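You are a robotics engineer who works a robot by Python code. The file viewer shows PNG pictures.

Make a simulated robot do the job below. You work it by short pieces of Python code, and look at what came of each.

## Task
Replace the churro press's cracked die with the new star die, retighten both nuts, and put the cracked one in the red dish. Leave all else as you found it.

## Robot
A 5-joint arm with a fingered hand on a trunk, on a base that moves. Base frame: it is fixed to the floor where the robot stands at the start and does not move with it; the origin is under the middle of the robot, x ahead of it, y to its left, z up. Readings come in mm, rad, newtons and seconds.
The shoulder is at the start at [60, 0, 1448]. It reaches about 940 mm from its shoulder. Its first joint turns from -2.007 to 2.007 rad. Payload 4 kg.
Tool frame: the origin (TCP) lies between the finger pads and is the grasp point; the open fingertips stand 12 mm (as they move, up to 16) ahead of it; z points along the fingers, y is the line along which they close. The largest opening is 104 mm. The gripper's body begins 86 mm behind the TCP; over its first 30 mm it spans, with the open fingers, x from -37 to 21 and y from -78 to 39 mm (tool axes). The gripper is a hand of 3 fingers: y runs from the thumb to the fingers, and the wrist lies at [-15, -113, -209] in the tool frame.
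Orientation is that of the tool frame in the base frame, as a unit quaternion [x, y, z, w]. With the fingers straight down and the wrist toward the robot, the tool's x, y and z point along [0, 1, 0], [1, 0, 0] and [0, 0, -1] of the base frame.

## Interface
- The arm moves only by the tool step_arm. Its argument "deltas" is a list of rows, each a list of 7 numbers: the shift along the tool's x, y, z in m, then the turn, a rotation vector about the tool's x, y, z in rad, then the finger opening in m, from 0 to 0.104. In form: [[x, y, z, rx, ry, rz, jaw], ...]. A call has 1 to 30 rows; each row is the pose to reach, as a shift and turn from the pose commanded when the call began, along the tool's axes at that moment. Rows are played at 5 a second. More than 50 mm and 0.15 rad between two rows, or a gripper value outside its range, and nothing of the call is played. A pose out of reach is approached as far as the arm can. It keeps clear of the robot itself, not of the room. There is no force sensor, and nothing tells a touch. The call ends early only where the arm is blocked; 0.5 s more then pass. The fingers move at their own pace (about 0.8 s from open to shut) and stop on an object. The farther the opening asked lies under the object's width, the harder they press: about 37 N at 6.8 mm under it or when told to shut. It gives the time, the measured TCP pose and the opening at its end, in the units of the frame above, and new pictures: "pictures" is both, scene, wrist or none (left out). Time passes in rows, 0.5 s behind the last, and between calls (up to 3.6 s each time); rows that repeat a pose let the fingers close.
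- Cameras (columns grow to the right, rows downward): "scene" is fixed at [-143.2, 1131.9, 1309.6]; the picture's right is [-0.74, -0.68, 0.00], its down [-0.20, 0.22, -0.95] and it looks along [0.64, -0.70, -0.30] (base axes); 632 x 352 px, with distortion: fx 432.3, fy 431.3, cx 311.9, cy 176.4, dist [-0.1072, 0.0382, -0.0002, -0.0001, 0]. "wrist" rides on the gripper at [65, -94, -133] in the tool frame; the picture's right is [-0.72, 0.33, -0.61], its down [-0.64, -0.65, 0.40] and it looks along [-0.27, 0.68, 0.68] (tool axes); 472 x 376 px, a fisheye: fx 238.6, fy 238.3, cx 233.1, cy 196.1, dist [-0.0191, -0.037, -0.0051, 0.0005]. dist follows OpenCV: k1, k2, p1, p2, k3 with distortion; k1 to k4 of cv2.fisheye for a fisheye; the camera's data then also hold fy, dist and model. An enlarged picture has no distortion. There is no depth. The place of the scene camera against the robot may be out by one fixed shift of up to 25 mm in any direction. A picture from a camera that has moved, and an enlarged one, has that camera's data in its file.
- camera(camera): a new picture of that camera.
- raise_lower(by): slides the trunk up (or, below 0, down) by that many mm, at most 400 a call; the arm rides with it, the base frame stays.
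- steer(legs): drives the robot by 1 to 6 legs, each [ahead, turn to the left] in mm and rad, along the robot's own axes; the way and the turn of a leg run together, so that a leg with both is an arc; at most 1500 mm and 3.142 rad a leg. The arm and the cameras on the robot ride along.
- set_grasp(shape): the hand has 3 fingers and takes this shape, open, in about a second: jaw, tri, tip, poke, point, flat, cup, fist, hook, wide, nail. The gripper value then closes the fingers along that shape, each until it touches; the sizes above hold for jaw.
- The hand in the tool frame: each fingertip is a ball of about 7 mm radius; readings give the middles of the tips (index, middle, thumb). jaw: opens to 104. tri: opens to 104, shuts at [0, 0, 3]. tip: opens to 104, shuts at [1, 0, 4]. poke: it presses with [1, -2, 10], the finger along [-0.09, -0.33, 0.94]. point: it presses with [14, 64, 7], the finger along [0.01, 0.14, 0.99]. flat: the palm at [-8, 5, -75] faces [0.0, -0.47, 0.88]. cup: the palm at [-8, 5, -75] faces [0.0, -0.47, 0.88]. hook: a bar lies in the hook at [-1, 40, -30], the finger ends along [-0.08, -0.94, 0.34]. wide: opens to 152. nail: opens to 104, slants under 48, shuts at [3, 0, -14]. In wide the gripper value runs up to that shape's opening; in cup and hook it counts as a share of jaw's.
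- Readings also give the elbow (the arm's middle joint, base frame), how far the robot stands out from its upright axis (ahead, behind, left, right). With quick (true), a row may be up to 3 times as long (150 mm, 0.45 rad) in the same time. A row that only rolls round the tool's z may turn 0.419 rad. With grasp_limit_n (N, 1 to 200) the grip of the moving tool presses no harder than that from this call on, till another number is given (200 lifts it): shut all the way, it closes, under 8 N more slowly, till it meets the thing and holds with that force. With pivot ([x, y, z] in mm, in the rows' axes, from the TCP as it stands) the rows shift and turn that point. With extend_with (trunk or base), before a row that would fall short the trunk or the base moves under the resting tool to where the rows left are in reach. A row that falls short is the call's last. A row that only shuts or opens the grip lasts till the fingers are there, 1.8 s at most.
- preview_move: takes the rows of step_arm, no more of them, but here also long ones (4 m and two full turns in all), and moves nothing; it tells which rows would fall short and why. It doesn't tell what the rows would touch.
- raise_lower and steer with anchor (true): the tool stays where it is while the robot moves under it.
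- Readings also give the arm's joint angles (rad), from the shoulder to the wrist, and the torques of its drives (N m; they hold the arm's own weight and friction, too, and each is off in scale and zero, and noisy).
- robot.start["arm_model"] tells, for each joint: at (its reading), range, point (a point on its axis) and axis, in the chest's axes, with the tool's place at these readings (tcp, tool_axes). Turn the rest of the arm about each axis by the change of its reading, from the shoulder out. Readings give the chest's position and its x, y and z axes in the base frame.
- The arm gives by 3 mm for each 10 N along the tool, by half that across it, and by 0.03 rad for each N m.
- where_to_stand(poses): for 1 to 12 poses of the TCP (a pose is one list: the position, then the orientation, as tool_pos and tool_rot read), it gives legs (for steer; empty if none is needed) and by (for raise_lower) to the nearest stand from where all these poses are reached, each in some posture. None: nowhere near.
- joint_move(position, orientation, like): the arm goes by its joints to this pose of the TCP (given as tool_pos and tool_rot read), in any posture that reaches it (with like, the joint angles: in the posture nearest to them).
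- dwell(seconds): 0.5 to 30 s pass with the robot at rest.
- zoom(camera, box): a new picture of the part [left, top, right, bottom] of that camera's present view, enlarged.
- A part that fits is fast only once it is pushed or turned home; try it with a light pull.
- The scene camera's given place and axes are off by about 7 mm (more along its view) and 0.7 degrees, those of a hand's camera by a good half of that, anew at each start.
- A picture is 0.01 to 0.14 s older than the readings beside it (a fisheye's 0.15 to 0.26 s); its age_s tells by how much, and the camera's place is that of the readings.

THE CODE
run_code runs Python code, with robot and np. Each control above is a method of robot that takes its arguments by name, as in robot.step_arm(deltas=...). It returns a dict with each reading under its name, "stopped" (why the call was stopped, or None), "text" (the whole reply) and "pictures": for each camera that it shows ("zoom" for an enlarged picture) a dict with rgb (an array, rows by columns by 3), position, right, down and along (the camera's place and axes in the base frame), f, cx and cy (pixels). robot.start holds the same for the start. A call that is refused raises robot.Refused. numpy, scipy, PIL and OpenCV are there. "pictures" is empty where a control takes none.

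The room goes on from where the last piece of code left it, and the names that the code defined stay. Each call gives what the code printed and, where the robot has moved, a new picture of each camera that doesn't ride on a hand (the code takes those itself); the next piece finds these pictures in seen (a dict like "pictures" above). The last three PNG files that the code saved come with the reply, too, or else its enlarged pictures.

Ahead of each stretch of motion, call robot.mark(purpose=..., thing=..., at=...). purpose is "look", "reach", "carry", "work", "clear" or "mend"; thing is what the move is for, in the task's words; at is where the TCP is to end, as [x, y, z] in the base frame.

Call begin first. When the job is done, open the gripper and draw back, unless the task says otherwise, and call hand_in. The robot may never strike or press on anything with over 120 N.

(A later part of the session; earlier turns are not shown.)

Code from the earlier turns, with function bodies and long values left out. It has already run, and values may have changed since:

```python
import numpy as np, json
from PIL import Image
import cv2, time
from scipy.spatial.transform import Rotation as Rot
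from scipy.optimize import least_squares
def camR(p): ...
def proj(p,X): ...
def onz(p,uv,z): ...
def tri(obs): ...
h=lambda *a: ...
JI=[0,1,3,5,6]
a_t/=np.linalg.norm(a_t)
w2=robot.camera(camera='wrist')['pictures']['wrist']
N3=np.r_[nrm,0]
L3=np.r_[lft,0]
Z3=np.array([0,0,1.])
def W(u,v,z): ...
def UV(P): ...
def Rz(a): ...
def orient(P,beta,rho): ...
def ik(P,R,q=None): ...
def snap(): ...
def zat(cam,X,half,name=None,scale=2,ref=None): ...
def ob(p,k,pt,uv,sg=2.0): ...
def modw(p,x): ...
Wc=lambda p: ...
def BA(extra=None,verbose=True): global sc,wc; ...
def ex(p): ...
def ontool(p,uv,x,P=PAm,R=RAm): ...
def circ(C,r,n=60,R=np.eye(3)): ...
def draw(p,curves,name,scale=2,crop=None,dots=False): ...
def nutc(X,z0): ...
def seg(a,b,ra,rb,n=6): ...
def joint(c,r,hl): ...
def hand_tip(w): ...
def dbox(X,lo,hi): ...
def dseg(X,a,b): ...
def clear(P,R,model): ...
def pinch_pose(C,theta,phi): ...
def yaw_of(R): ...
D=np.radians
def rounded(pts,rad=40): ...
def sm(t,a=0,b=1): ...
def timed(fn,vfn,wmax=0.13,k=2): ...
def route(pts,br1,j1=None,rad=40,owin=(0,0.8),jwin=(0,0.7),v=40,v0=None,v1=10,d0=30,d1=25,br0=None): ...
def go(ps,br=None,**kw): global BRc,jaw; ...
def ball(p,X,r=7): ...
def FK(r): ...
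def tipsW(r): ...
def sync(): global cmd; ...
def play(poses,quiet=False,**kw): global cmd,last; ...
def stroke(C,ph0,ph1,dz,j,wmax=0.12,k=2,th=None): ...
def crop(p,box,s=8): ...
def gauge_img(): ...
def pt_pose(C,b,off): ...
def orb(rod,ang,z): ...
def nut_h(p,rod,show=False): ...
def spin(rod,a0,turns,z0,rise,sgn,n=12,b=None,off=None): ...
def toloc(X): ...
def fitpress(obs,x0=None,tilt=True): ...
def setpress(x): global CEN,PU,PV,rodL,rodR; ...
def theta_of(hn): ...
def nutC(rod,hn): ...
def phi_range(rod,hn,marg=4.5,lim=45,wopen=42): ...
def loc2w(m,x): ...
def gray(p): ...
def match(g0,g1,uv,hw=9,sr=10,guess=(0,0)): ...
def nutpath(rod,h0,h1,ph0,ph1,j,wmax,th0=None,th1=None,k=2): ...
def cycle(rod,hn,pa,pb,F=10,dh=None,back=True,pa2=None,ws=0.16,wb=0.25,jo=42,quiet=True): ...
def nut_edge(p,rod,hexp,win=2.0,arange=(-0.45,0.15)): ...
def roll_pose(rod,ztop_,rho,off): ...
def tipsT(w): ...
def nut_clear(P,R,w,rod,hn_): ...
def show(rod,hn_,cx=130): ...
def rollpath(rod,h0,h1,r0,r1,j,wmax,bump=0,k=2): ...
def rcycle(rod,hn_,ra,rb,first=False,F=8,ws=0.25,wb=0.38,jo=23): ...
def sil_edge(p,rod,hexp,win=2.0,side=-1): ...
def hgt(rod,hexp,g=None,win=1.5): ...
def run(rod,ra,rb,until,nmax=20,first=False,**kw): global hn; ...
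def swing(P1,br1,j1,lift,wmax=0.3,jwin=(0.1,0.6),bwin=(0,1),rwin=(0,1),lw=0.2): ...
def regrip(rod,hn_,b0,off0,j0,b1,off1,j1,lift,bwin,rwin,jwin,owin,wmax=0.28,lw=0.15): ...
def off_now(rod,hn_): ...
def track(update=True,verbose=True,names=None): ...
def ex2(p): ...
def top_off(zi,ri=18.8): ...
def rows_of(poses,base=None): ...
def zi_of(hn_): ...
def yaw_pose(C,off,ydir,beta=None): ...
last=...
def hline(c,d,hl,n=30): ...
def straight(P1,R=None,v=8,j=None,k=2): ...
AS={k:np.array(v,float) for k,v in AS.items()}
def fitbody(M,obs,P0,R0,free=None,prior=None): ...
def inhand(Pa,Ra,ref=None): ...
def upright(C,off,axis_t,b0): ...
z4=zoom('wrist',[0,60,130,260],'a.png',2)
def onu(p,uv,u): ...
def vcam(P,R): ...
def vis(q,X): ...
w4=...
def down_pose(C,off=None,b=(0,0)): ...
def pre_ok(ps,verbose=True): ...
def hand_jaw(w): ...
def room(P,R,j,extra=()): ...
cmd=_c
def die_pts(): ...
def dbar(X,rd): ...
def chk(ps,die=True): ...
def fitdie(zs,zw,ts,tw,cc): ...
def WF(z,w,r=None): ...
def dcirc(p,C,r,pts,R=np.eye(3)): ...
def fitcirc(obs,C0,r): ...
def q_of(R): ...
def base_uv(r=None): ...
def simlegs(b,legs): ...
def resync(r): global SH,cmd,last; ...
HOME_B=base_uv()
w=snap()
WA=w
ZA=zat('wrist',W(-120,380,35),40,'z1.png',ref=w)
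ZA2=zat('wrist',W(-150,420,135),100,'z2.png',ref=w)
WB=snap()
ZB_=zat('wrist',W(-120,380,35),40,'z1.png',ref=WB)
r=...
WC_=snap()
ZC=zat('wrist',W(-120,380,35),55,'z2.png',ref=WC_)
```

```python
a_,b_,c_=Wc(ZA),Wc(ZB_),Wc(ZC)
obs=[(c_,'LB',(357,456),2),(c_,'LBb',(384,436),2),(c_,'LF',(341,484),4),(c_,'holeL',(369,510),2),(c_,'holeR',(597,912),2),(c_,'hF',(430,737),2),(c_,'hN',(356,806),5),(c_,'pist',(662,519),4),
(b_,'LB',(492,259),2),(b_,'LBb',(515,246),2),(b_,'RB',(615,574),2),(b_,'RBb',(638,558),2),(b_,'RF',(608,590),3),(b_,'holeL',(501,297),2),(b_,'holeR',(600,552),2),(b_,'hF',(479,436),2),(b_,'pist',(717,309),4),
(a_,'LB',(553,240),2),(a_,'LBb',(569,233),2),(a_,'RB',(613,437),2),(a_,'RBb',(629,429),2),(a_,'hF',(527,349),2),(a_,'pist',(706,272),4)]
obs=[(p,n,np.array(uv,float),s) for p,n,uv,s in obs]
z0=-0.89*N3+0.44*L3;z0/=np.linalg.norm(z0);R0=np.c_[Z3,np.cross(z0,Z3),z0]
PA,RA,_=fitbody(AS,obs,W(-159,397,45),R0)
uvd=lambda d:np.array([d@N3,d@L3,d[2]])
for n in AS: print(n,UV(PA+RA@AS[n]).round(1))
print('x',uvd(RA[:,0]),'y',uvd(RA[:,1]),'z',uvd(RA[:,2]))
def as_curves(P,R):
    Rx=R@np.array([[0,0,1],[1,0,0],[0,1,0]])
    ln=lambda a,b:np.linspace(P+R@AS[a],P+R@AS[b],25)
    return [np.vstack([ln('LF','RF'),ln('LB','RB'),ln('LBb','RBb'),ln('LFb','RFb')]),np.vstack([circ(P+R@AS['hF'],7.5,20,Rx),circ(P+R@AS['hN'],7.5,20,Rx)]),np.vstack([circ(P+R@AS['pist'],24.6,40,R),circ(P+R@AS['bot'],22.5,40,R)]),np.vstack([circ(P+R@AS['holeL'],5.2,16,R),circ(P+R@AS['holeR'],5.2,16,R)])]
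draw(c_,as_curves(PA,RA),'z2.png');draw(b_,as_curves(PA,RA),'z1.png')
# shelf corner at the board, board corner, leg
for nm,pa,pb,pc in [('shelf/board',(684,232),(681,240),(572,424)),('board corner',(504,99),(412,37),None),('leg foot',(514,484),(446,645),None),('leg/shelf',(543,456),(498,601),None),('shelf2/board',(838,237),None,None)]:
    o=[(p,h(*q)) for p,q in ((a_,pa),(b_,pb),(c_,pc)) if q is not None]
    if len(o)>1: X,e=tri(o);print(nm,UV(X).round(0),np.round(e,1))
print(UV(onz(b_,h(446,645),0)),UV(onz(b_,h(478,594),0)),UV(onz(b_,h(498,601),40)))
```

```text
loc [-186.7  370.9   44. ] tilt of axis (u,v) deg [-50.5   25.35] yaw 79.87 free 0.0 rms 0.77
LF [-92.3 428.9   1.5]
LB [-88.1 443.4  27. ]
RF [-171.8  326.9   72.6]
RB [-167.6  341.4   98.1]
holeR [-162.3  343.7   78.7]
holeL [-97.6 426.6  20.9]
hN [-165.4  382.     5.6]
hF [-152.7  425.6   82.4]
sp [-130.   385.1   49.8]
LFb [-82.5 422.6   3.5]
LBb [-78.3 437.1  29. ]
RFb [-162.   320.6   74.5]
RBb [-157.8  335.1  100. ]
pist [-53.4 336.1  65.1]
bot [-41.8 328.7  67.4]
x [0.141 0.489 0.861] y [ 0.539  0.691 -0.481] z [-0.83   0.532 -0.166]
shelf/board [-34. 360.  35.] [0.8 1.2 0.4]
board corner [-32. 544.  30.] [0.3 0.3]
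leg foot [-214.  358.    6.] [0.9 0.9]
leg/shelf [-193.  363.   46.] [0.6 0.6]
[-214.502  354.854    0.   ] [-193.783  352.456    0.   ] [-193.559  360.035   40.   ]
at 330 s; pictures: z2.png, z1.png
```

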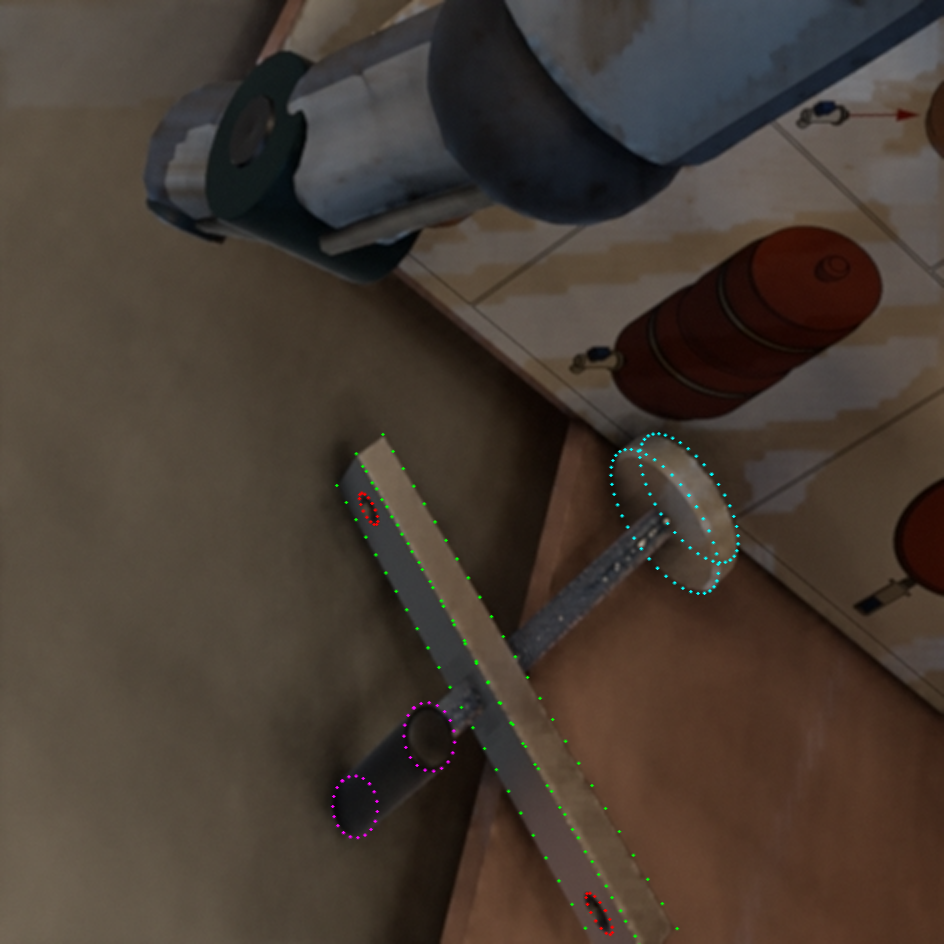

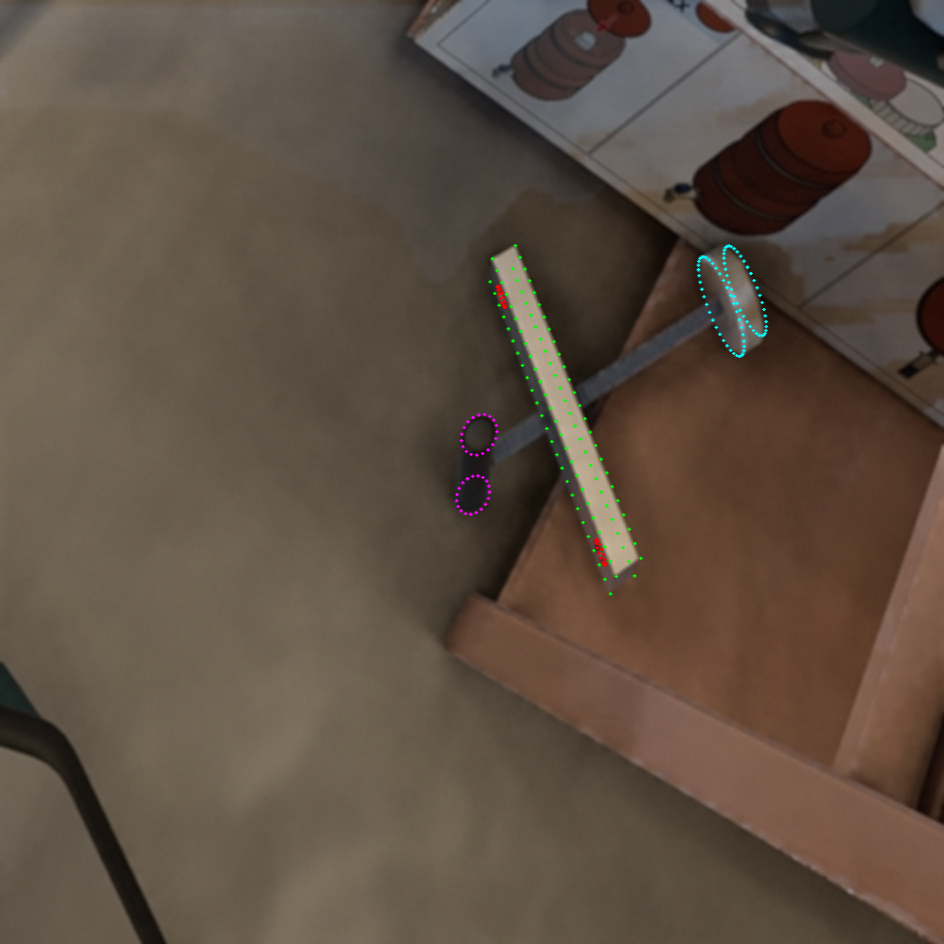

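```python
print('counter',[UV(onz(Wc(WC_),h(*p),0)).round(0) for p in [(148,95),(300,250),(465,405)]],[UV(onz(Wc(WA),h(*p),0)).round(0) for p in [(108,335),(290,520),(30,200)]])
Rt=np.c_[RA[:,1],-RA[:,2],-RA[:,0]];av=Rt@a_t;print('a',uvd(av),np.degrees(np.arctan2(av@L3,av@N3)))
G=PA+RA@[-1,-23,-41];print(UV(G))
def base_outline(b):
    t=np.linspace(0,2*np.pi,80);hd=D(b[2]);x,y=290*np.cos(t),330*np.sin(t)
    return np.array([W(b[0]+a*np.cos(hd)-c*np.sin(hd),b[1]+a*np.sin(hd)+c*np.cos(hd),0) for a,c in zip(x,y)])
b0=base_uv()
for legs in ([[290,D(-30)]],[[330,D(-30)]],[[300,D(-40)]],[[330,D(-35)]]):
    b1=simlegs(b0,legs);sh=W(b1[0]+60*np.cos(D(b1[2])),b1[1]+60*np.sin(D(b1[2])),0);d=uvd(G-sh)
    print(legs,b1.round(0),'az',np.degrees(np.arctan2(d[1],d[0])).round(1),'rad',np.hypot(*d[:2]).round(0))
b1=simlegs(b0,[[330,D(-30)]])
draw(Wc(WA),[base_outline(b0),base_outline(b1)],'z1.png')
draw(Wc(ZA2),[base_outline(b0),base_outline(b1)],'z2.png')
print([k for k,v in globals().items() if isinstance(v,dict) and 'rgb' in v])
```

```text
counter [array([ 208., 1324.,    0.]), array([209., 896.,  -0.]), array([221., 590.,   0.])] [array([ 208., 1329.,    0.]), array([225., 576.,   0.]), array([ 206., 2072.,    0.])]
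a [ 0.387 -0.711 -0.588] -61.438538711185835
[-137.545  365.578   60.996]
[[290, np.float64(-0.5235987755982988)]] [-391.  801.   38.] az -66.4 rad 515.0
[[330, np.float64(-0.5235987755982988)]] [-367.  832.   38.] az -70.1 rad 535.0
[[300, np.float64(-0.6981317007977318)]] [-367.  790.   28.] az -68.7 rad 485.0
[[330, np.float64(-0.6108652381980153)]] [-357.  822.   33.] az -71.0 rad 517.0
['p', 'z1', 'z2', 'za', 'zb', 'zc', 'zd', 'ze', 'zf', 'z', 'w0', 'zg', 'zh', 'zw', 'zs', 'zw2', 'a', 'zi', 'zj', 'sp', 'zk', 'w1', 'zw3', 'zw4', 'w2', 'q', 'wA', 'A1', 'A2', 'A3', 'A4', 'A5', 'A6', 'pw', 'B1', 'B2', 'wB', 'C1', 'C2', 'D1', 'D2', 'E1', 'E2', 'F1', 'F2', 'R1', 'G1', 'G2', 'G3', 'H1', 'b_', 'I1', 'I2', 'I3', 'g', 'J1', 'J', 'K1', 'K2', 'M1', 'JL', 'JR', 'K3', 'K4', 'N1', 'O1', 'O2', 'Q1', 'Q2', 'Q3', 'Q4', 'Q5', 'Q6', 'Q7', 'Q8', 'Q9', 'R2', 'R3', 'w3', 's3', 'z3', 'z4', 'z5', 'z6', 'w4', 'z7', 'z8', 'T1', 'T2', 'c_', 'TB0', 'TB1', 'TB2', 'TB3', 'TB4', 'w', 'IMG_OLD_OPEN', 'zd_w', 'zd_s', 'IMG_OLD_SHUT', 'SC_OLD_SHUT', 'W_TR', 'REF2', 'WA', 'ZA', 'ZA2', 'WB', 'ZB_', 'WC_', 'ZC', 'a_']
at 330 s; pictures: z1.png, z2.png
```

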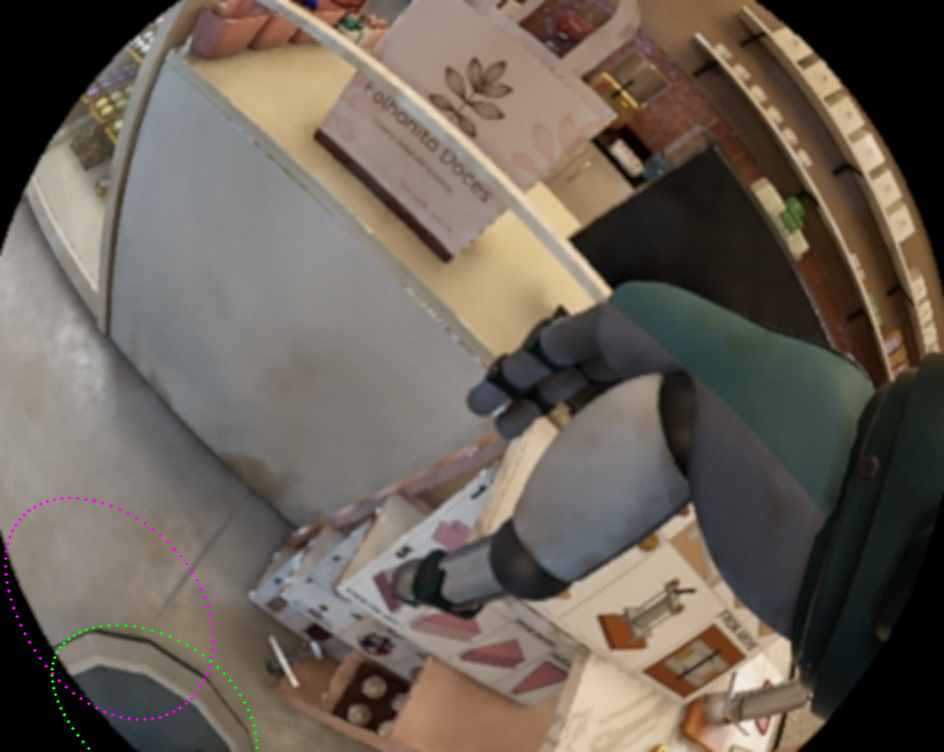

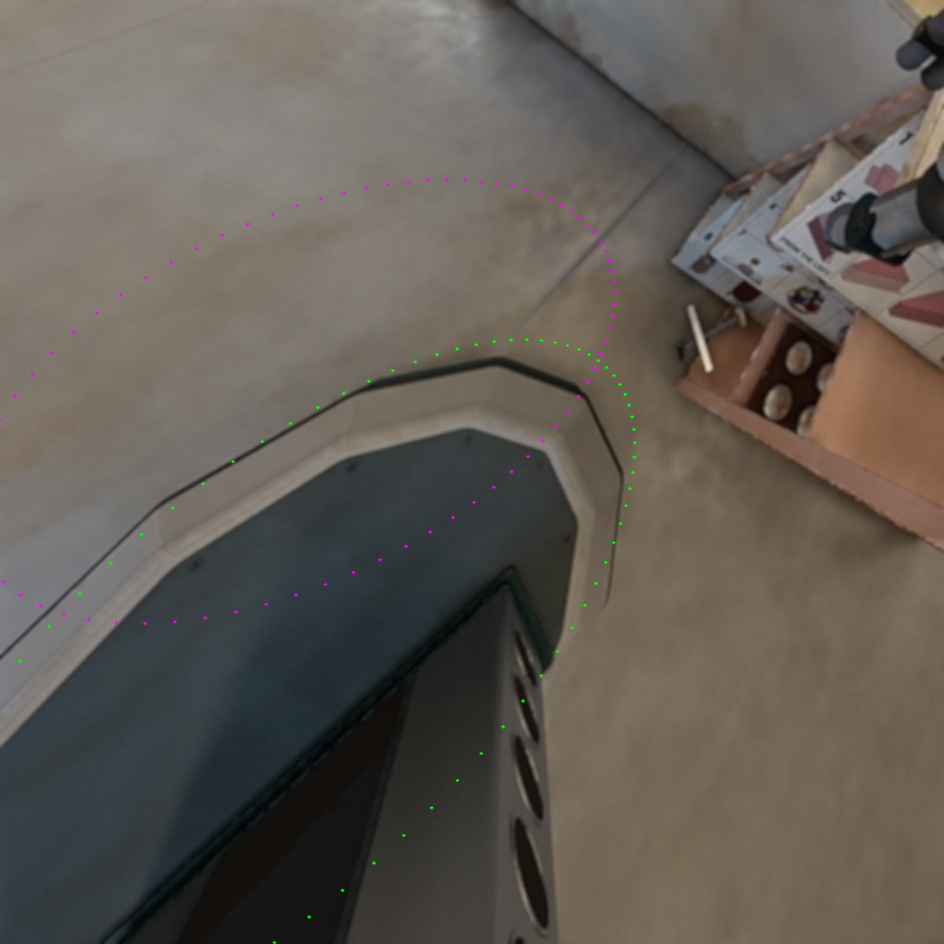

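```python
def Tb(b):
    R=Rz(D(b[2])+0.208);return W(b[0],b[1],0),R
legs=[[205,0],[72,D(-25.6)]]
b1=simlegs(b0,legs);print(b1)
p0,R0_=Tb(b0);p1,R1_=Tb(b1)
to_now=lambda P,R:(p0+R0_@R1_.T@(P-p1),R0_@R1_.T@R)
def br_of(P,R,b0=(0,0)):
    s=least_squares(lambda b:Rot.from_matrix(orient(P,*b).T@R).as_rotvec(),b0);return s.x,np.degrees(s.fun)
OFFC=np.array([0,-0.5,3.4])
Pn,Rn=to_now(G-Rt@OFFC,Rt)
b,e=br_of(Pn,Rn);print(np.degrees(b),e)
tests=[(Pn,orient(Pn,*b))]
Pq,_=to_now(W(-165,505,220),Rt)
for ro in (-60,-110,-170): tests.append((Pq,orient(Pq,D(-16),D(ro))))
for P,R in tests:
    r_=robot.where_to_stand(poses=[[*map(float,P),*q_of(R)]]);print(r_['legs'],r_['by'])
    l2=dict(last);
    q,er=ik(P+[0,0,161],R,[1.5,1.0,0,2.0,0,-1,b[1]]);print(np.degrees(q[JI]).round(0),er.round(2))
    q,er=ik(P,R,[1.5,1.0,0,2.0,0,-1,b[1]]);print(np.degrees(q[JI]).round(0),er.round(2))
```

```text
[-445.991  820.7     41.952]
[-17.018 -36.119] [ 0.284 -0.326  0.214]
[] -100.0
[103.  68. 108. -50. -36.] 0.0
[103.  95.  82. -51. -36.] 0.0
[] 0.0
[ 95.  36. 145. -54. -60.] 0.01
[ 95.  69. 128. -71. -60.] 0.01
[] 0.0
[  93.   41.  147.  -61. -110.] 0.03
[  93.   74.  128.  -75. -110.] 0.03
None None
[  95.   48.  147.  -68. -170.] 0.03
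[  95.   80.  126.  -79. -170.] 0.03
at 330 s; pictures: scene
```

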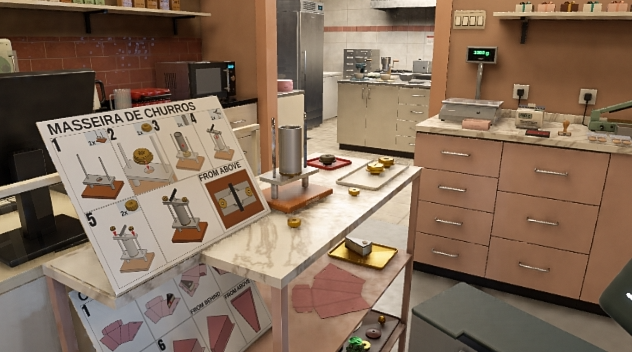

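```python
B_LOOK=b0.copy()
robot.mark(purpose='mend',thing='fallen crossbar with plunger',at=[float(x) for x in G])
r=robot.steer(legs=[[float(a),float(b)] for a,b in legs]);resync(r)
if not r['stopped']:
    r=robot.raise_lower(by=-120);resync(r)
print(r['text'])
```

```text
base [-478.2  791.6   57. ] SH [-442.3  839.9  650.4] tcp [-18.6 812.8 319.6] stopped in leg 2: the robot was blocked (the scanner: something stands in the base's way); the commanded pose is now the measured one
clock: 335.4
tool_pos: [432.6, 1191.0, 318.9]
tool_rot: [0.668, 0.744, 0.0, -0.001]
width: 71.7
shape: jaw
fingertips: [[6.1, 41.3, 3.3], [-11.0, 42.2, 3.5], [0.1, -43.4, 3.1]]
joint angles: [1.096, 0.721, 0.0, 2.36, 0.0, -0.585, 0.0]
joint torques: [0.86, -13.58, -0.88, -1.86, -0.04, -0.88, -0.05]
elbow: [259.8, 1158.5, 879.8]
trunk travel left (down, up): [-163.0, 827.0]
robot x, y, heading: [-13.4, 1076.8, 1.202]
stands out: [309.0, 286.0, 326.0, 443.0]
chest position: [-10.0, 1075.5, 650.3]
chest axes: [[0.3581, 0.9337, 0.0], [-0.9337, 0.3581, 0.0001], [0.0, 0.0, 1.0]]
stopped in leg 2: the robot was blocked (the scanner: something stands in the base's way); the commanded pose is now the measured one
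at 335 s; pictures: scene
```

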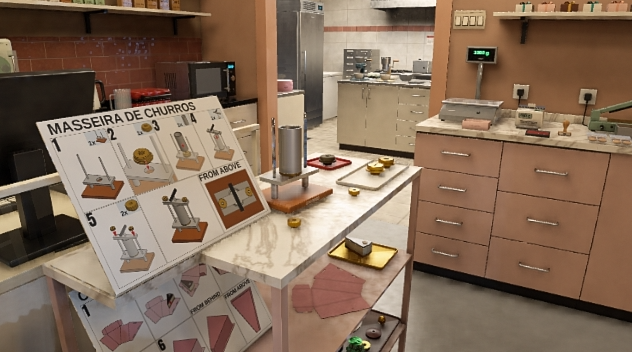

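```python
w=snap();Image.fromarray(cv2.resize(w['rgb'],None,fx=2,fy=2,interpolation=cv2.INTER_CUBIC)).save('w.png')
b,e=br_of(*cmd);print(np.degrees(b),e);BRc=tuple(b);cmd=(cmd[0],orient(cmd[0],*b))
bg,e=br_of(G-Rt@OFFC,Rt,(-.3,-.6));print(np.degrees(bg),e)
def lowroom(X,rd):
    Y=np.array([UV(x) for x in X]);o=[(Y[:,2]-rd).min()]
    o.append((dbox(Y,[-216,-460,25],[190,361,41])-rd).min())
    o.append((dbox(Y,[-216,334,0],[-191,361,900])-rd).min())
    o.append(min((dbox(Y,[-216,-460,z-25],[190,361,z+3])-rd).min() for z in (350,625)))
    sl=np.array([142,0,259.]);sl/=np.linalg.norm(sl);nb=np.array([sl[2],0,-sl[0]])
    br=[]
    for z in (36,345,622):
        Yb=Y-[-34,120,z];br.append((dbox(np.c_[Yb@nb,Yb[:,1],Yb@sl],[0,0,-5],[120,427,298])-rd).min())
    o.append(min(br));return np.round(o,0)
def as_dist(X,rd,P,R):
    Y=(X-P)@R
    return np.round([(dbox(Y,[-14.8,-73.8,-46.8],[14.8,73.8,-35])-rd).min(),(dseg(Y,[-44.6,0,0],[44.6,0,0])-7.5-rd).min(),(dseg(Y,[0,0,0],[0,0,-127])-5-rd).min(),
      (np.hypot(np.maximum(np.hypot(Y[:,0],Y[:,1])-24.6,0),np.maximum(np.abs(Y[:,2]+134.2)-7,0))-rd).min()],1)
Pg,Rg=pt_pose(G,bg,OFFC)
Ppre=Pg-Rg[:,2]*62
ps=route([W(-90,590,215),Ppre-Rg[:,2]*60,Ppre],bg,34,rad=60,owin=(0,0.8),jwin=(0.1,0.8),v=40,v0=20,v1=12,d0=10,d1=10)
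for P,R,j in ps:
    c,rd=hand_jaw(j);X=P+c@R.T;print(UV(P).round(0),round(j),lowroom(X,rd),as_dist(X,rd,PA,RA))
for j in (34,12):
    c,rd=hand_jaw(j);X=Pg+c@Rg.T;print('grasp',lowroom(X,rd),as_dist(X,rd,PA,RA))
print(pre_ok(ps+[(Pg,Rg,34)]))
```

```text
[ 0.021 -0.   ] [-0.     0.005 -0.003]
[-16.905 -33.338] [ 2.224 -2.827  1.866]
[-21. 804. 316.] 70 [304. 499. 394. 396. 224.] [453.2 441.6 483.5 489.8]
[-28. 783. 305.] 70 [293. 474. 378. 384. 203.] [427.7 418.1 460.1 463.6]
[-39. 751. 290.] 70 [278. 438. 356. 357. 171.] [391.3 382.8 425.  426.1]
[-49. 717. 275.] 67 [261. 402. 334. 324. 138.] [354.8 345.3 387.6 388.3]
[-60. 684. 259.] 62 [244. 366. 310. 293. 109.] [319.4 307.2 349.8 351.5]
[-71. 651. 243.] 57 [227. 331. 285. 265.  88.] [285.  268.9 311.9 315.5]
[-81. 617. 228.] 51 [212. 297. 261. 237.  69.] [251.8 230.9 274.3 280.2]
[-91. 582. 215.] 45 [198. 263. 231. 210.  56.] [220.7 193.7 237.5 245.3]
[-100.  547.  204.] 40 [187. 229. 195. 182.  51.] [192.3 157.6 202.6 211.2]
[-108.  511.  194.] 36 [178. 198. 159. 156.  58.] [165.  124.2 170.4 178.8]
[-116.  474.  184.] 34 [168. 168. 124. 130.  70.] [137.3  94.3 141.4 148.3]
[-123.  441.  168.] 34 [152. 137.  92. 107.  85.] [105.6  65.6 111.9 118.1]
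[-128.  418.  148.] 34 [133. 109.  70. 101. 103.] [77.3 42.8 85.9 93.4]
[-130.  406.  134.] 34 [118.  91.  60. 104.  98.] [59.1 30.1 69.1 79.5]
[-131.  399.  123.] 34 [108.  78.  54. 108.  95.] [47.4 22.8 57.9 71.8]
[-132.  396.  118.] 34 [103.  73.  51. 109.  93.] [42.  19.9 52.3 68.7]
grasp [ 48.  15.  29. 122.  71.] [10.6  8.4  4.2 44.6]
grasp [ 50.  13.  32. 122.  78.] [-0.4  9.5  4.6 51.1]
would fall short: row 14, 15, 16, 17 (row 14: the arm would meet the robot's body; short by 10.0 mm and 0.017 rad; no clear posture reaches the last pose from here; with extend_with the robot looks for a place from which the rows are in reach)
fingertips at the last pose, as now bent (base frame): [[450.0, 722.0, 65.0], [444.0, 708.0, 73.0], [368.0, 743.0, 53.0]]
False
at 335 s; pictures: scene, w.png
```

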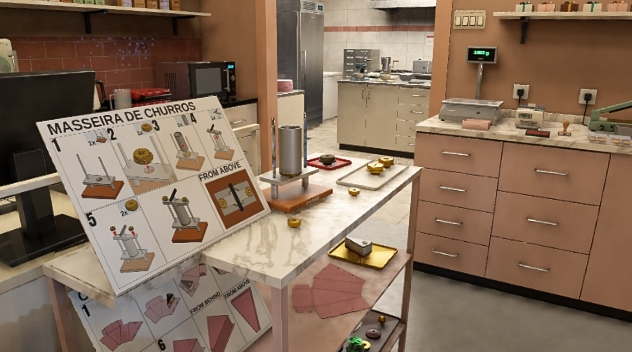

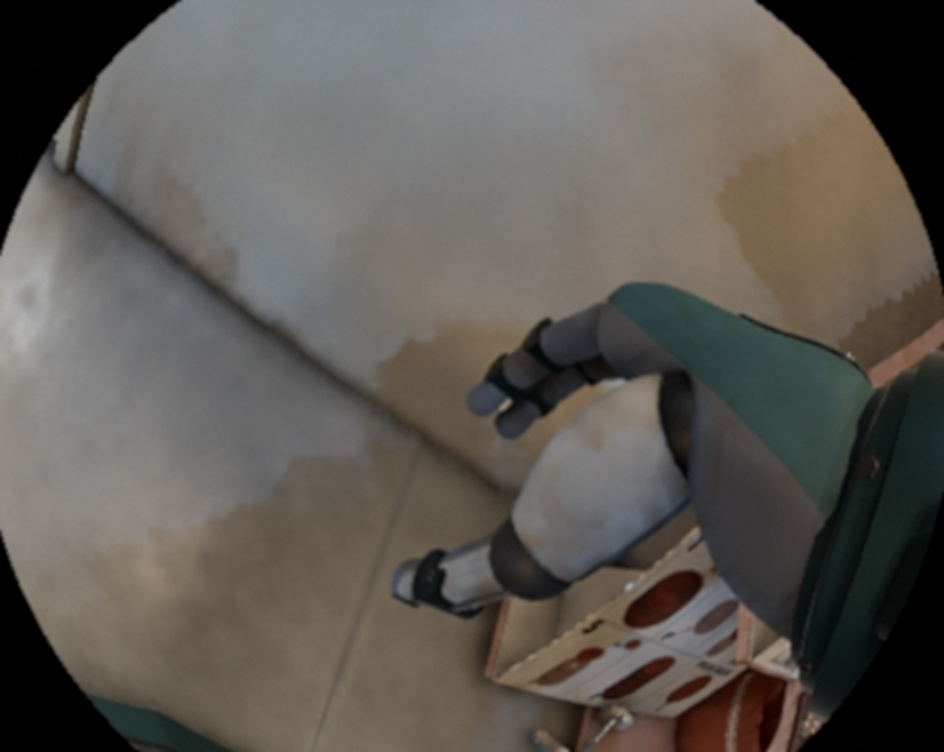

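```python
b2=base_uv();print(b2)
for k,v in list(globals().items()):
    if isinstance(v,dict) and 'rgb' in v:
        try:
            uv=proj(v,[W(-750,1050,0)])[0];Xc=(W(-750,1050,0)-np.array(v['position']))@camR(v)
            H,Wd=v['rgb'].shape[:2]
            if Xc[2]>0 and 0<uv[0]<Wd and 0<uv[1]<H: print(k,UV(np.array(v['position'])).round(0),uv.round(0),v.get('model'))
        except Exception as e: pass
print(robot.start['pictures'].keys())
```

```text
[-478.236  791.62    56.952]
w0 [-629. -116. 1030.] [ 26. 184.] fisheye
w2 [-721.   38. 1029.] [206. 345.] fisheye
wB [ -74.  111. 1285.] [ 23. 355.] fisheye
w3 [-227.  128. 1231.] [151.  10.] fisheye
z4 [-227.  128. 1231.] [289. 179.] None
z5 [-227.  128. 1231.] [278. 172.] None
w4 [-443.  284.  923.] [396. 202.] fisheye
WA [-222.  735. 1251.] [  2. 314.] fisheye
dict_keys(['scene', 'wrist'])
at 335 s; pictures: none, as the robot has not moved
```

```python
def base_out(b,z=0,a=286,c=326):
    t=np.linspace(0,2*np.pi,120);hd=D(b[2]);x,y=a*np.cos(t),c*np.sin(t)
    return np.array([W(b[0]+p*np.cos(hd)-q*np.sin(hd),b[1]+p*np.sin(hd)+q*np.cos(hd),z) for p,q in zip(x,y)])
def front(p,X):
    return X[((X-np.array(p['position']))@camR(p))[:,2]>50]
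for k,nm in (('w2','z0.png'),('w4','z1.png'),('z4','z2.png')):
    p=Wc(globals()[k]);draw(p,[front(p,base_out(b2))],nm)
```

```text
at 335 s; pictures: z0.png, z1.png, z2.png
```

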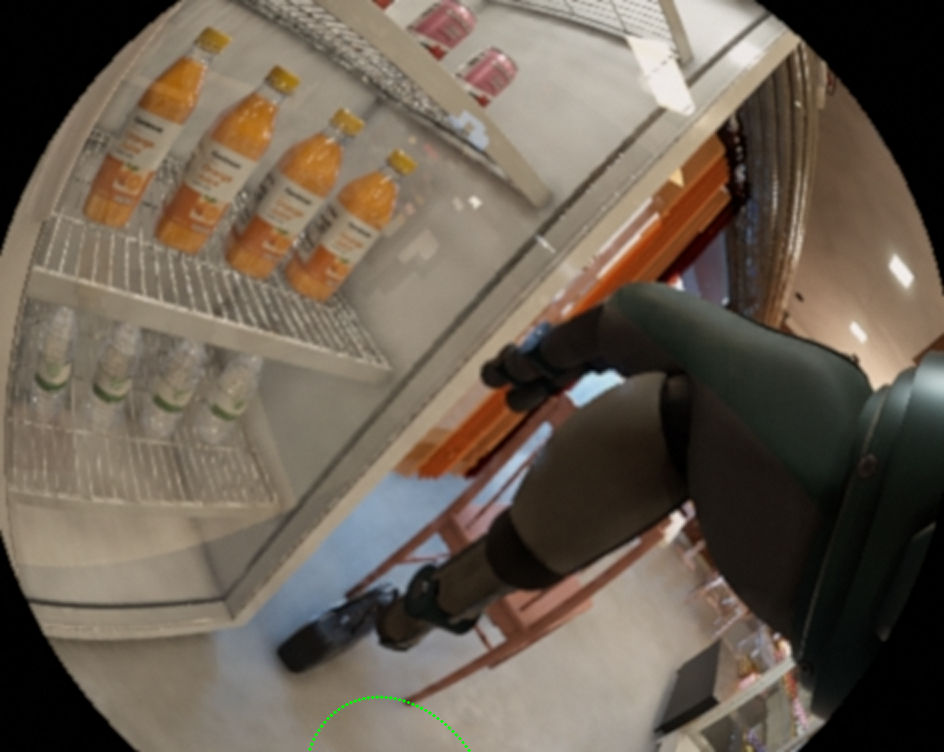

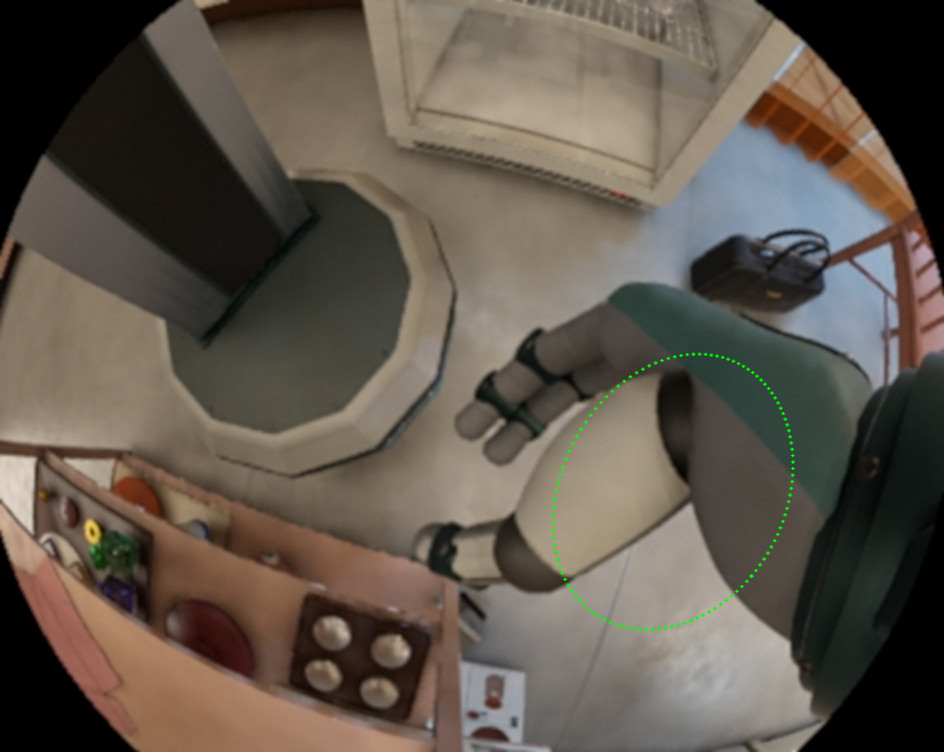

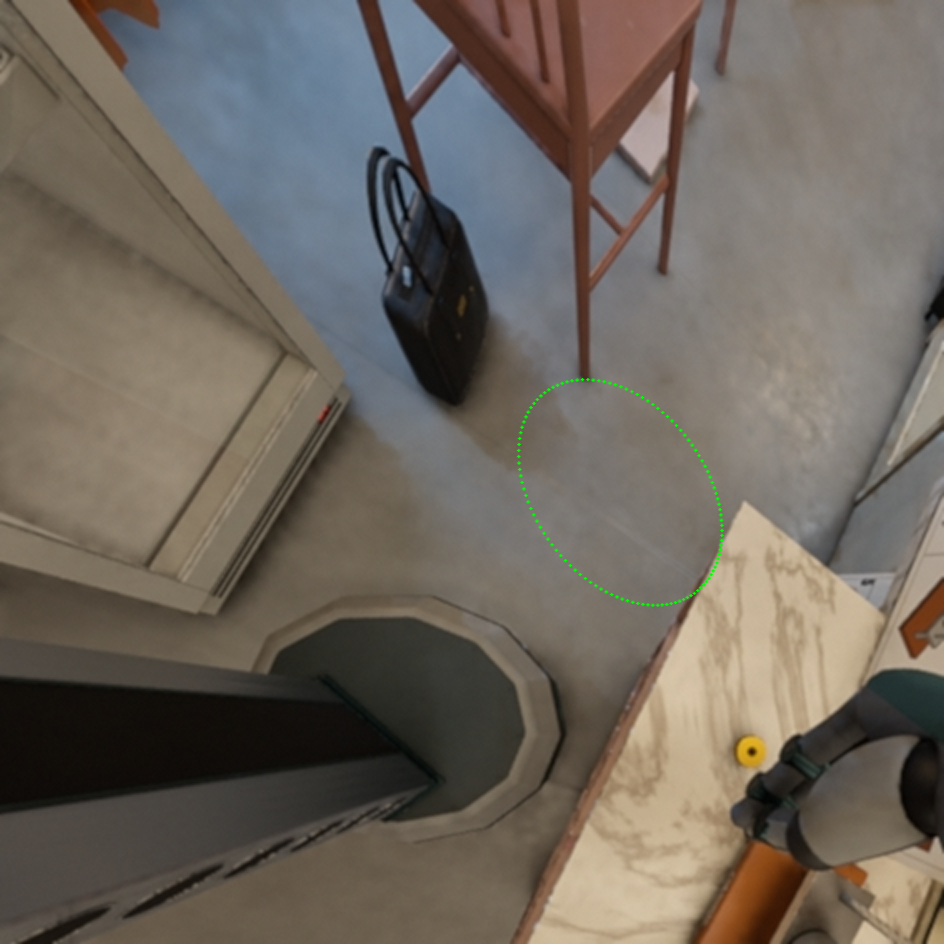

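```python
pz,p2,p4=Wc(z4),Wc(w2),Wc(w4)
print(UV(onz(pz,h(586,379),0)),UV(onz(p2,h(409,703),0)),[UV(tri([(pz,h(586,379)),(p2,h(409,703))])[0])])
print('front leg',UV(onz(pz,h(663,272),0)))
hb=HOME_B
for zz in (40,100):
  o=[]
  for q in [(293,476),(385,447),(441,385),(456,295),(433,220),(360,174),(213,459)]:
    X=UV(onz(p4,h(*q),zz));d=X[:2]-hb[:2];a=np.degrees(np.arctan2(d[1],d[0]))-hb[2];o.append((round(a),round(np.hypot(*d))))
  print(zz,o)
LEG=UV(onz(pz,h(586,379),0))[:2]
def clr(b):
    X=np.array([UV(x)[:2] for x in base_out(b)]);d=np.linalg.norm(X-LEG,axis=1).min()
    dd=LEG-b[:2];hd=D(b[2]);x,y=dd@[np.cos(hd),np.sin(hd)],dd@[-np.sin(hd),np.cos(hd)]
    return d*np.sign((x/286)**2+(y/326)**2-1)-12
print(clr(b2))
def trace(b,legs):
    m=[]
    for d,t in legs:
        for k in range(10): b=simlegs(b,[[d/10,t/10]]);m.append(clr(b))
    sh=W(b[0]+60*np.cos(D(b[2])),b[1]+60*np.sin(D(b[2])),0);d=uvd(G-sh)
    print(b.round(0),'clear',np.round(m[::3],0),'az',np.degrees(np.arctan2(d[1],d[0])).round(1),'rad',np.hypot(*d[:2]).round(0))
    return b
for legs in ([[-70,0],[30,D(-35)],[130,D(18)]],[[-80,D(0)],[0,D(-30)],[160,D(13)]],[[-90,D(-25)],[0,D(-5)],[165,D(13)]],[[-60,0],[-25,D(-25)],[180,D(8)]]):
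    trace(b2,legs)
```

```text
[-718.306 1010.693    0.   ] [-721.839 1003.051    0.   ] [array([-722.569, 1018.451,  -13.796])]
front leg [-686.881 1453.863    0.   ]
40 [(-55, 289), (-15, 274), (17, 280), (54, 293), (85, 333), (-241, 366), (-88, 338)]
100 [(-51, 284), (-14, 280), (16, 285), (50, 289), (81, 314), (-245, 330), (-84, 316)]
-8.293376450936194
[-383.  818.   40.] clear [-8. -1.  3. 11.  5.  3.  8. 19. 32. 45.] az -67.9 rad 530.0
[-389.  813.   40.] clear [-7. -2.  6. 17. 12.  9. 10. 16. 27. 41.] az -67.1 rad 527.0
[-405.  820.   40.] clear [-6. -5. -5. -5. -4. -5. -2. -0. 10. 23.] az -65.8 rad 540.0
[-383.  830.   40.] clear [-9. -4.  1.  8.  6.  6.  7.  9. 19. 35.] az -68.3 rad 541.0
at 335 s; pictures: none, as the robot has not moved
```

```python
def cand(b1,verbose=True):
    p0,R0_=Tb(b2);p1,R1_=Tb(b1)
    tn=lambda P,R:(p0+R0_@R1_.T@(P-p1),R0_@R1_.T@R)
    bk=lambda P,R:(p1+R1_@R0_.T@(P-p0),R1_@R0_.T@R)
    Gn,Rn=tn(G,Rt)
    s=least_squares(lambda b:(pt_pose(Gn,b,OFFC)[1][:,1]-Rn[:,1]),(-.3,-.5));b=s.x
    P,R=pt_pose(Gn,b,OFFC);Pw,Rw=bk(P,R)
    dl=np.degrees(np.arctan2(Rw[:,2]@Rt[:,0],Rw[:,2]@Rt[:,2]))
    c,rd=hand_jaw(34);X=Pw+c@Rw.T
    Pp=P-R[:,2]*45
    r_=robot.where_to_stand(poses=[[*map(float,P),*q_of(R)],[*map(float,Pp),*q_of(orient(Pp,*b))]])
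    q,er=ik(P+[0,0,140],R,[1.5,1.0,0,2.0,0,-1,b[1]])
    print(np.round(b1),'clr',clr(b1).round(0),'br',np.degrees(b).round(0),'err',np.degrees(np.linalg.norm(s.fun)).round(1),'delta',dl.round(0),lowroom(X,rd),as_dist(X,rd,PA,RA),np.degrees(q[JI]).round(0),r_['legs'],r_['by'])
for b1 in ([-550,700,45],[-560,705,55],[-565,690,60],[-575,680,60],[-590,660,62],[-383,830,40],[-370,850,38]):
    cand(np.array(b1,float))
```

```text
[-550.  700.   45.] clr 20.0 br [-11. -17.] err 0.0 delta 17.0 [48. 15. 17. 83. 74.] [10.6 11.3  5.1 44.2] [ 91.  68. 111. -47. -17.] [] 0.0
[-560.  705.   55.] clr 16.0 br [-11. -16.] err 0.0 delta 17.0 [48. 15. 16. 82. 74.] [10.6 11.5  5.2 44.3] [101.  68. 107. -43. -16.] [] 0.0
[-565.  690.   60.] clr 32.0 br [-11. -14.] err 0.0 delta 19.0 [48. 15. 13. 79. 74.] [10.6 11.9  5.2 44.5] [104.  68. 107. -43. -14.] [] 0.0
[-575.  680.   60.] clr 38.0 br [-10. -13.] err 0.0 delta 20.0 [48. 15. 11. 77. 75.] [10.6 12.3  5.2 44.7] [103.  68. 107. -42. -13.] [] 0.0
[-590.  660.   62.] clr 55.0 br [-10.  -9.] err 0.0 delta 22.0 [48. 16.  6. 72. 75.] [10.6 12.9  5.3 44.9] [102.  68. 107. -42.  -9.] [] 0.0
[-383.  830.   40.] clr 50.0 br [-21. -44.] err 0.0 delta -7.0 [ 49.  13.  30. 147.  69.] [10.6 -0.6  3.4 41.3] [107.  73. 110. -60. -44.] None None
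[-370.  850.   38.] clr 55.0 br [-22. -47.] err 0.0 delta -10.0 [ 50.  13.  30. 153.  67.] [10.6 -3.2  2.7 41.1] [107.  74. 108. -61. -47.] [] -100.0
at 335 s; pictures: scene
```

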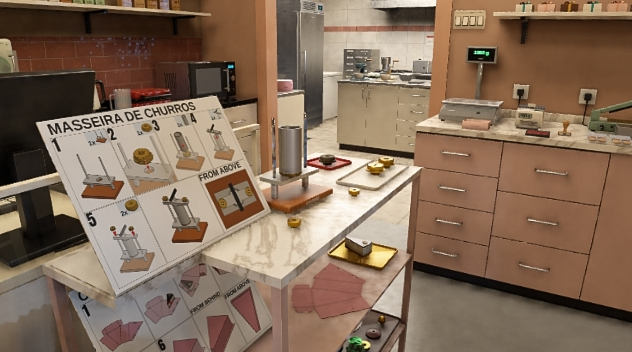

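```python
legs=[[-100,0],[-20,D(-6)]]
b1=trace(b2,legs);cand(b1)
robot.mark(purpose='mend',thing='fallen crossbar with plunger',at=[float(x) for x in G])
r=robot.steer(legs=[[float(a),float(b)] for a,b in legs]);resync(r)
if not r['stopped']:
    r=robot.raise_lower(by=-100);resync(r)
print(r['text'])
```

```text
[-545.  692.   51.] clear [-5.  0. 11. 26. 28. 30. 32.] az -45.3 rad 525.0
[-545.  692.   51.] clr 32.0 br [-11. -16.] err 0.0 delta 17.0 [48. 15. 17. 83. 74.] [10.6 11.4  5.2 44.2] [ 97.  68. 111. -47. -16.] [] 0.0
base [-542.3  690.2   50.9] SH [-503.5  735.8  649.6] tcp [-85.1 663.8 318.8] None
base [-542.3  690.2   50.9] SH [-502.   736.   550.6] tcp [-83.2 664.2 220.4] None
clock: 338.9
tool_pos: [398.1, 1032.8, 219.4]
tool_rot: [0.706, 0.708, 0.001, 0.0]
width: 71.7
shape: jaw
fingertips: [[6.1, 41.3, 3.3], [-11.0, 42.2, 3.5], [0.1, -43.4, 3.1]]
joint angles: [1.096, 0.719, 0.0, 2.36, 0.0, -0.583, 0.002]
joint torques: [0.87, -13.29, -0.9, -2.14, 0.01, -1.01, -0.04]
elbow: [224.7, 1019.6, 780.8]
trunk travel left (down, up): [-63.0, 927.0]
robot x, y, heading: [-55.1, 964.3, 1.097]
stands out: [309.0, 286.0, 326.0, 443.0]
chest position: [-52.7, 964.2, 550.5]
chest axes: [[0.4552, 0.8904, 0.0], [-0.8904, 0.4552, 0.0001], [0.0001, 0.0, 1.0]]
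at 339 s; pictures: scene
```

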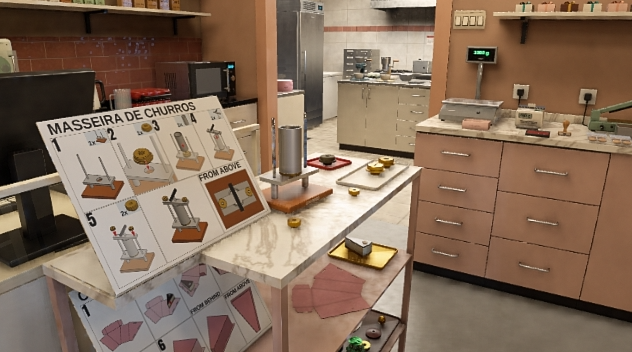

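```python
b,e=br_of(*cmd);print(np.degrees(b),e);BRc=tuple(b);cmd=(cmd[0],orient(cmd[0],*b))
def grasp2(PA,RA,loc=(-1,-22,-41)):
    G=PA+RA@np.array(loc,float)
    b=least_squares(lambda b:(pt_pose(G,b,OFFC)[1][:,1]+RA[:,2]),(-.3,-.3)).x
    return (*pt_pose(G,b,OFFC),b)
Pg,Rg,bg=grasp2(PA,RA);print(np.degrees(bg))
Ppre=Pg-Rg[:,2]*66
ps=route([W(-125,520,205),Ppre-Rg[:,2]*45+8*L3,Ppre],bg,34,rad=50,owin=(0,0.8),jwin=(0.1,0.8),v=40,v0=20,v1=12,d0=10,d1=10)
for P,R,j in ps:
    c,rd=hand_jaw(j);X=P+c@R.T;print(UV(P).round(0),round(j),lowroom(X,rd),as_dist(X,rd,PA,RA))
for j in (34,12):
    c,rd=hand_jaw(j);X=Pg+c@Rg.T;print('grasp',lowroom(X,rd),as_dist(X,rd,PA,RA))
print(pre_ok(ps+[(Pg,Rg,34)]))
```

```text
[0.021 0.114] [ 0.     0.005 -0.003]
[-10.947 -16.331]
[-86. 655. 219.] 70 [208. 318. 253. 254.  83.] [265.1 255.3 297.  305.4]
[-92. 633. 217.] 70 [205. 297. 237. 236.  67.] [246.3 233.2 275.6 283.3]
[-102.  600.  214.] 67 [200. 268. 211. 207.  52.] [221.5 202.1 245.5 252.6]
[-112.  565.  210.] 61 [195. 240. 184. 177.  50.] [199.2 171.8 216.1 223.3]
[-121.  530.  205.] 52 [189. 213. 158. 147.  61.] [176.8 144.2 188.6 196. ]
[-128.  495.  197.] 43 [181. 186. 129. 119.  71.] [152.5 119.2 162.3 169.1]
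[-132.  460.  187.] 37 [171. 160.  99.  92.  81.] [126.4  91.5 137.5 143. ]
[-136.  426.  174.] 34 [158. 134.  69.  71.  92.] [ 97.9  68.9 113.1 117.6]
[-138.  404.  156.] 34 [140. 112.  49.  65. 104.] [72.9 52.1 91.6 96.2]
[-138.  393.  143.] 34 [126.  96.  40.  64. 112.] [56.4 42.1 75.9 82.5]
[-138.  387.  132.] 34 [116.  84.  34.  64. 107.] [45.7 36.2 65.1 74.3]
[-138.  384.  127.] 34 [111.  79.  32.  64. 105.] [40.9 33.5 60.  70.8]
grasp [48. 15. 18. 84. 73.] [10.6 10.4  4.1 44.1]
grasp [50. 13. 18. 84. 80.] [-0.4 14.1  4.1 50.4]
True
at 339 s; pictures: scene
```

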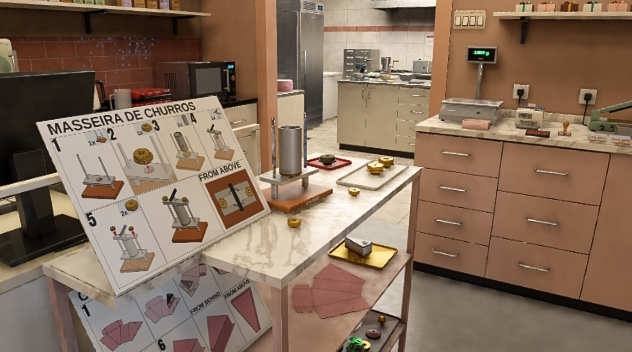

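```python
w=snap()
zz=zat('wrist',PA+RA@[0,0,-60],60,None,ref=w);draw(Wc(zz),as_curves(PA,RA),'z1.png')
print(proj(Wc(w),PA+RA@[0,0,-60]))
```

```text
[[295.206 333.174]]
at 339 s; pictures: z1.png
```

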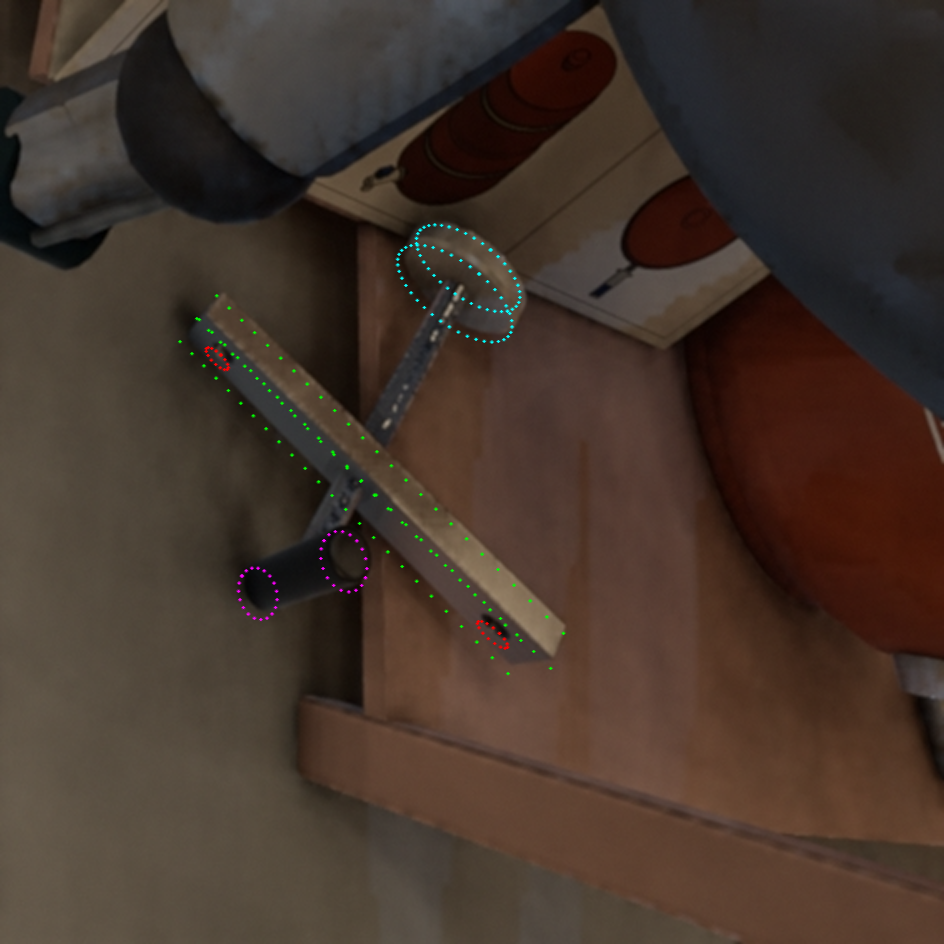

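```python
ZD_=zz
robot.mark(purpose='mend',thing='fallen crossbar with plunger',at=[float(x) for x in Pg])
r=go(ps,bg)
```

```text
t 341.7 uvz [-138.9  384.1  127.7] err uvz [-0.7 -0.4  0.3] [-0.     0.001 -0.001] w 34.6 tq [  0.96 -16.09  -1.64  -1.16  -0.05] tips [[6.4, 24.4, 3.4], [-10.4, 23.2, 4.5], [-1.3, -25.3, 2.7]]
at 342 s; pictures: scene
```

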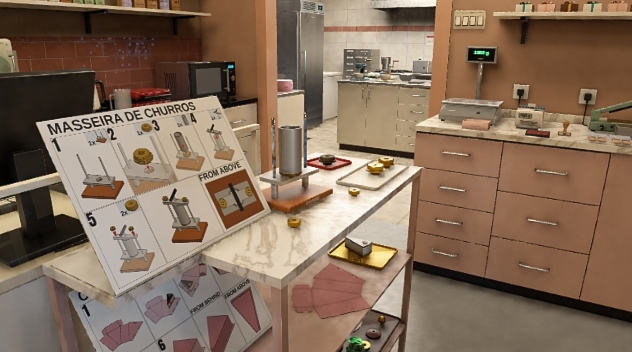

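```python
w=snap();Image.fromarray(cv2.resize(w['rgb'],None,fx=2,fy=2,interpolation=cv2.INTER_CUBIC)).save('w.png')
ZE=zat('wrist',PA+RA@[0,0,-50],85,'z0.png',ref=w);draw(Wc(ZE),as_curves(PA,RA),'z1.png')
```

```text
at 342 s; pictures: w.png, z0.png, z1.png
```

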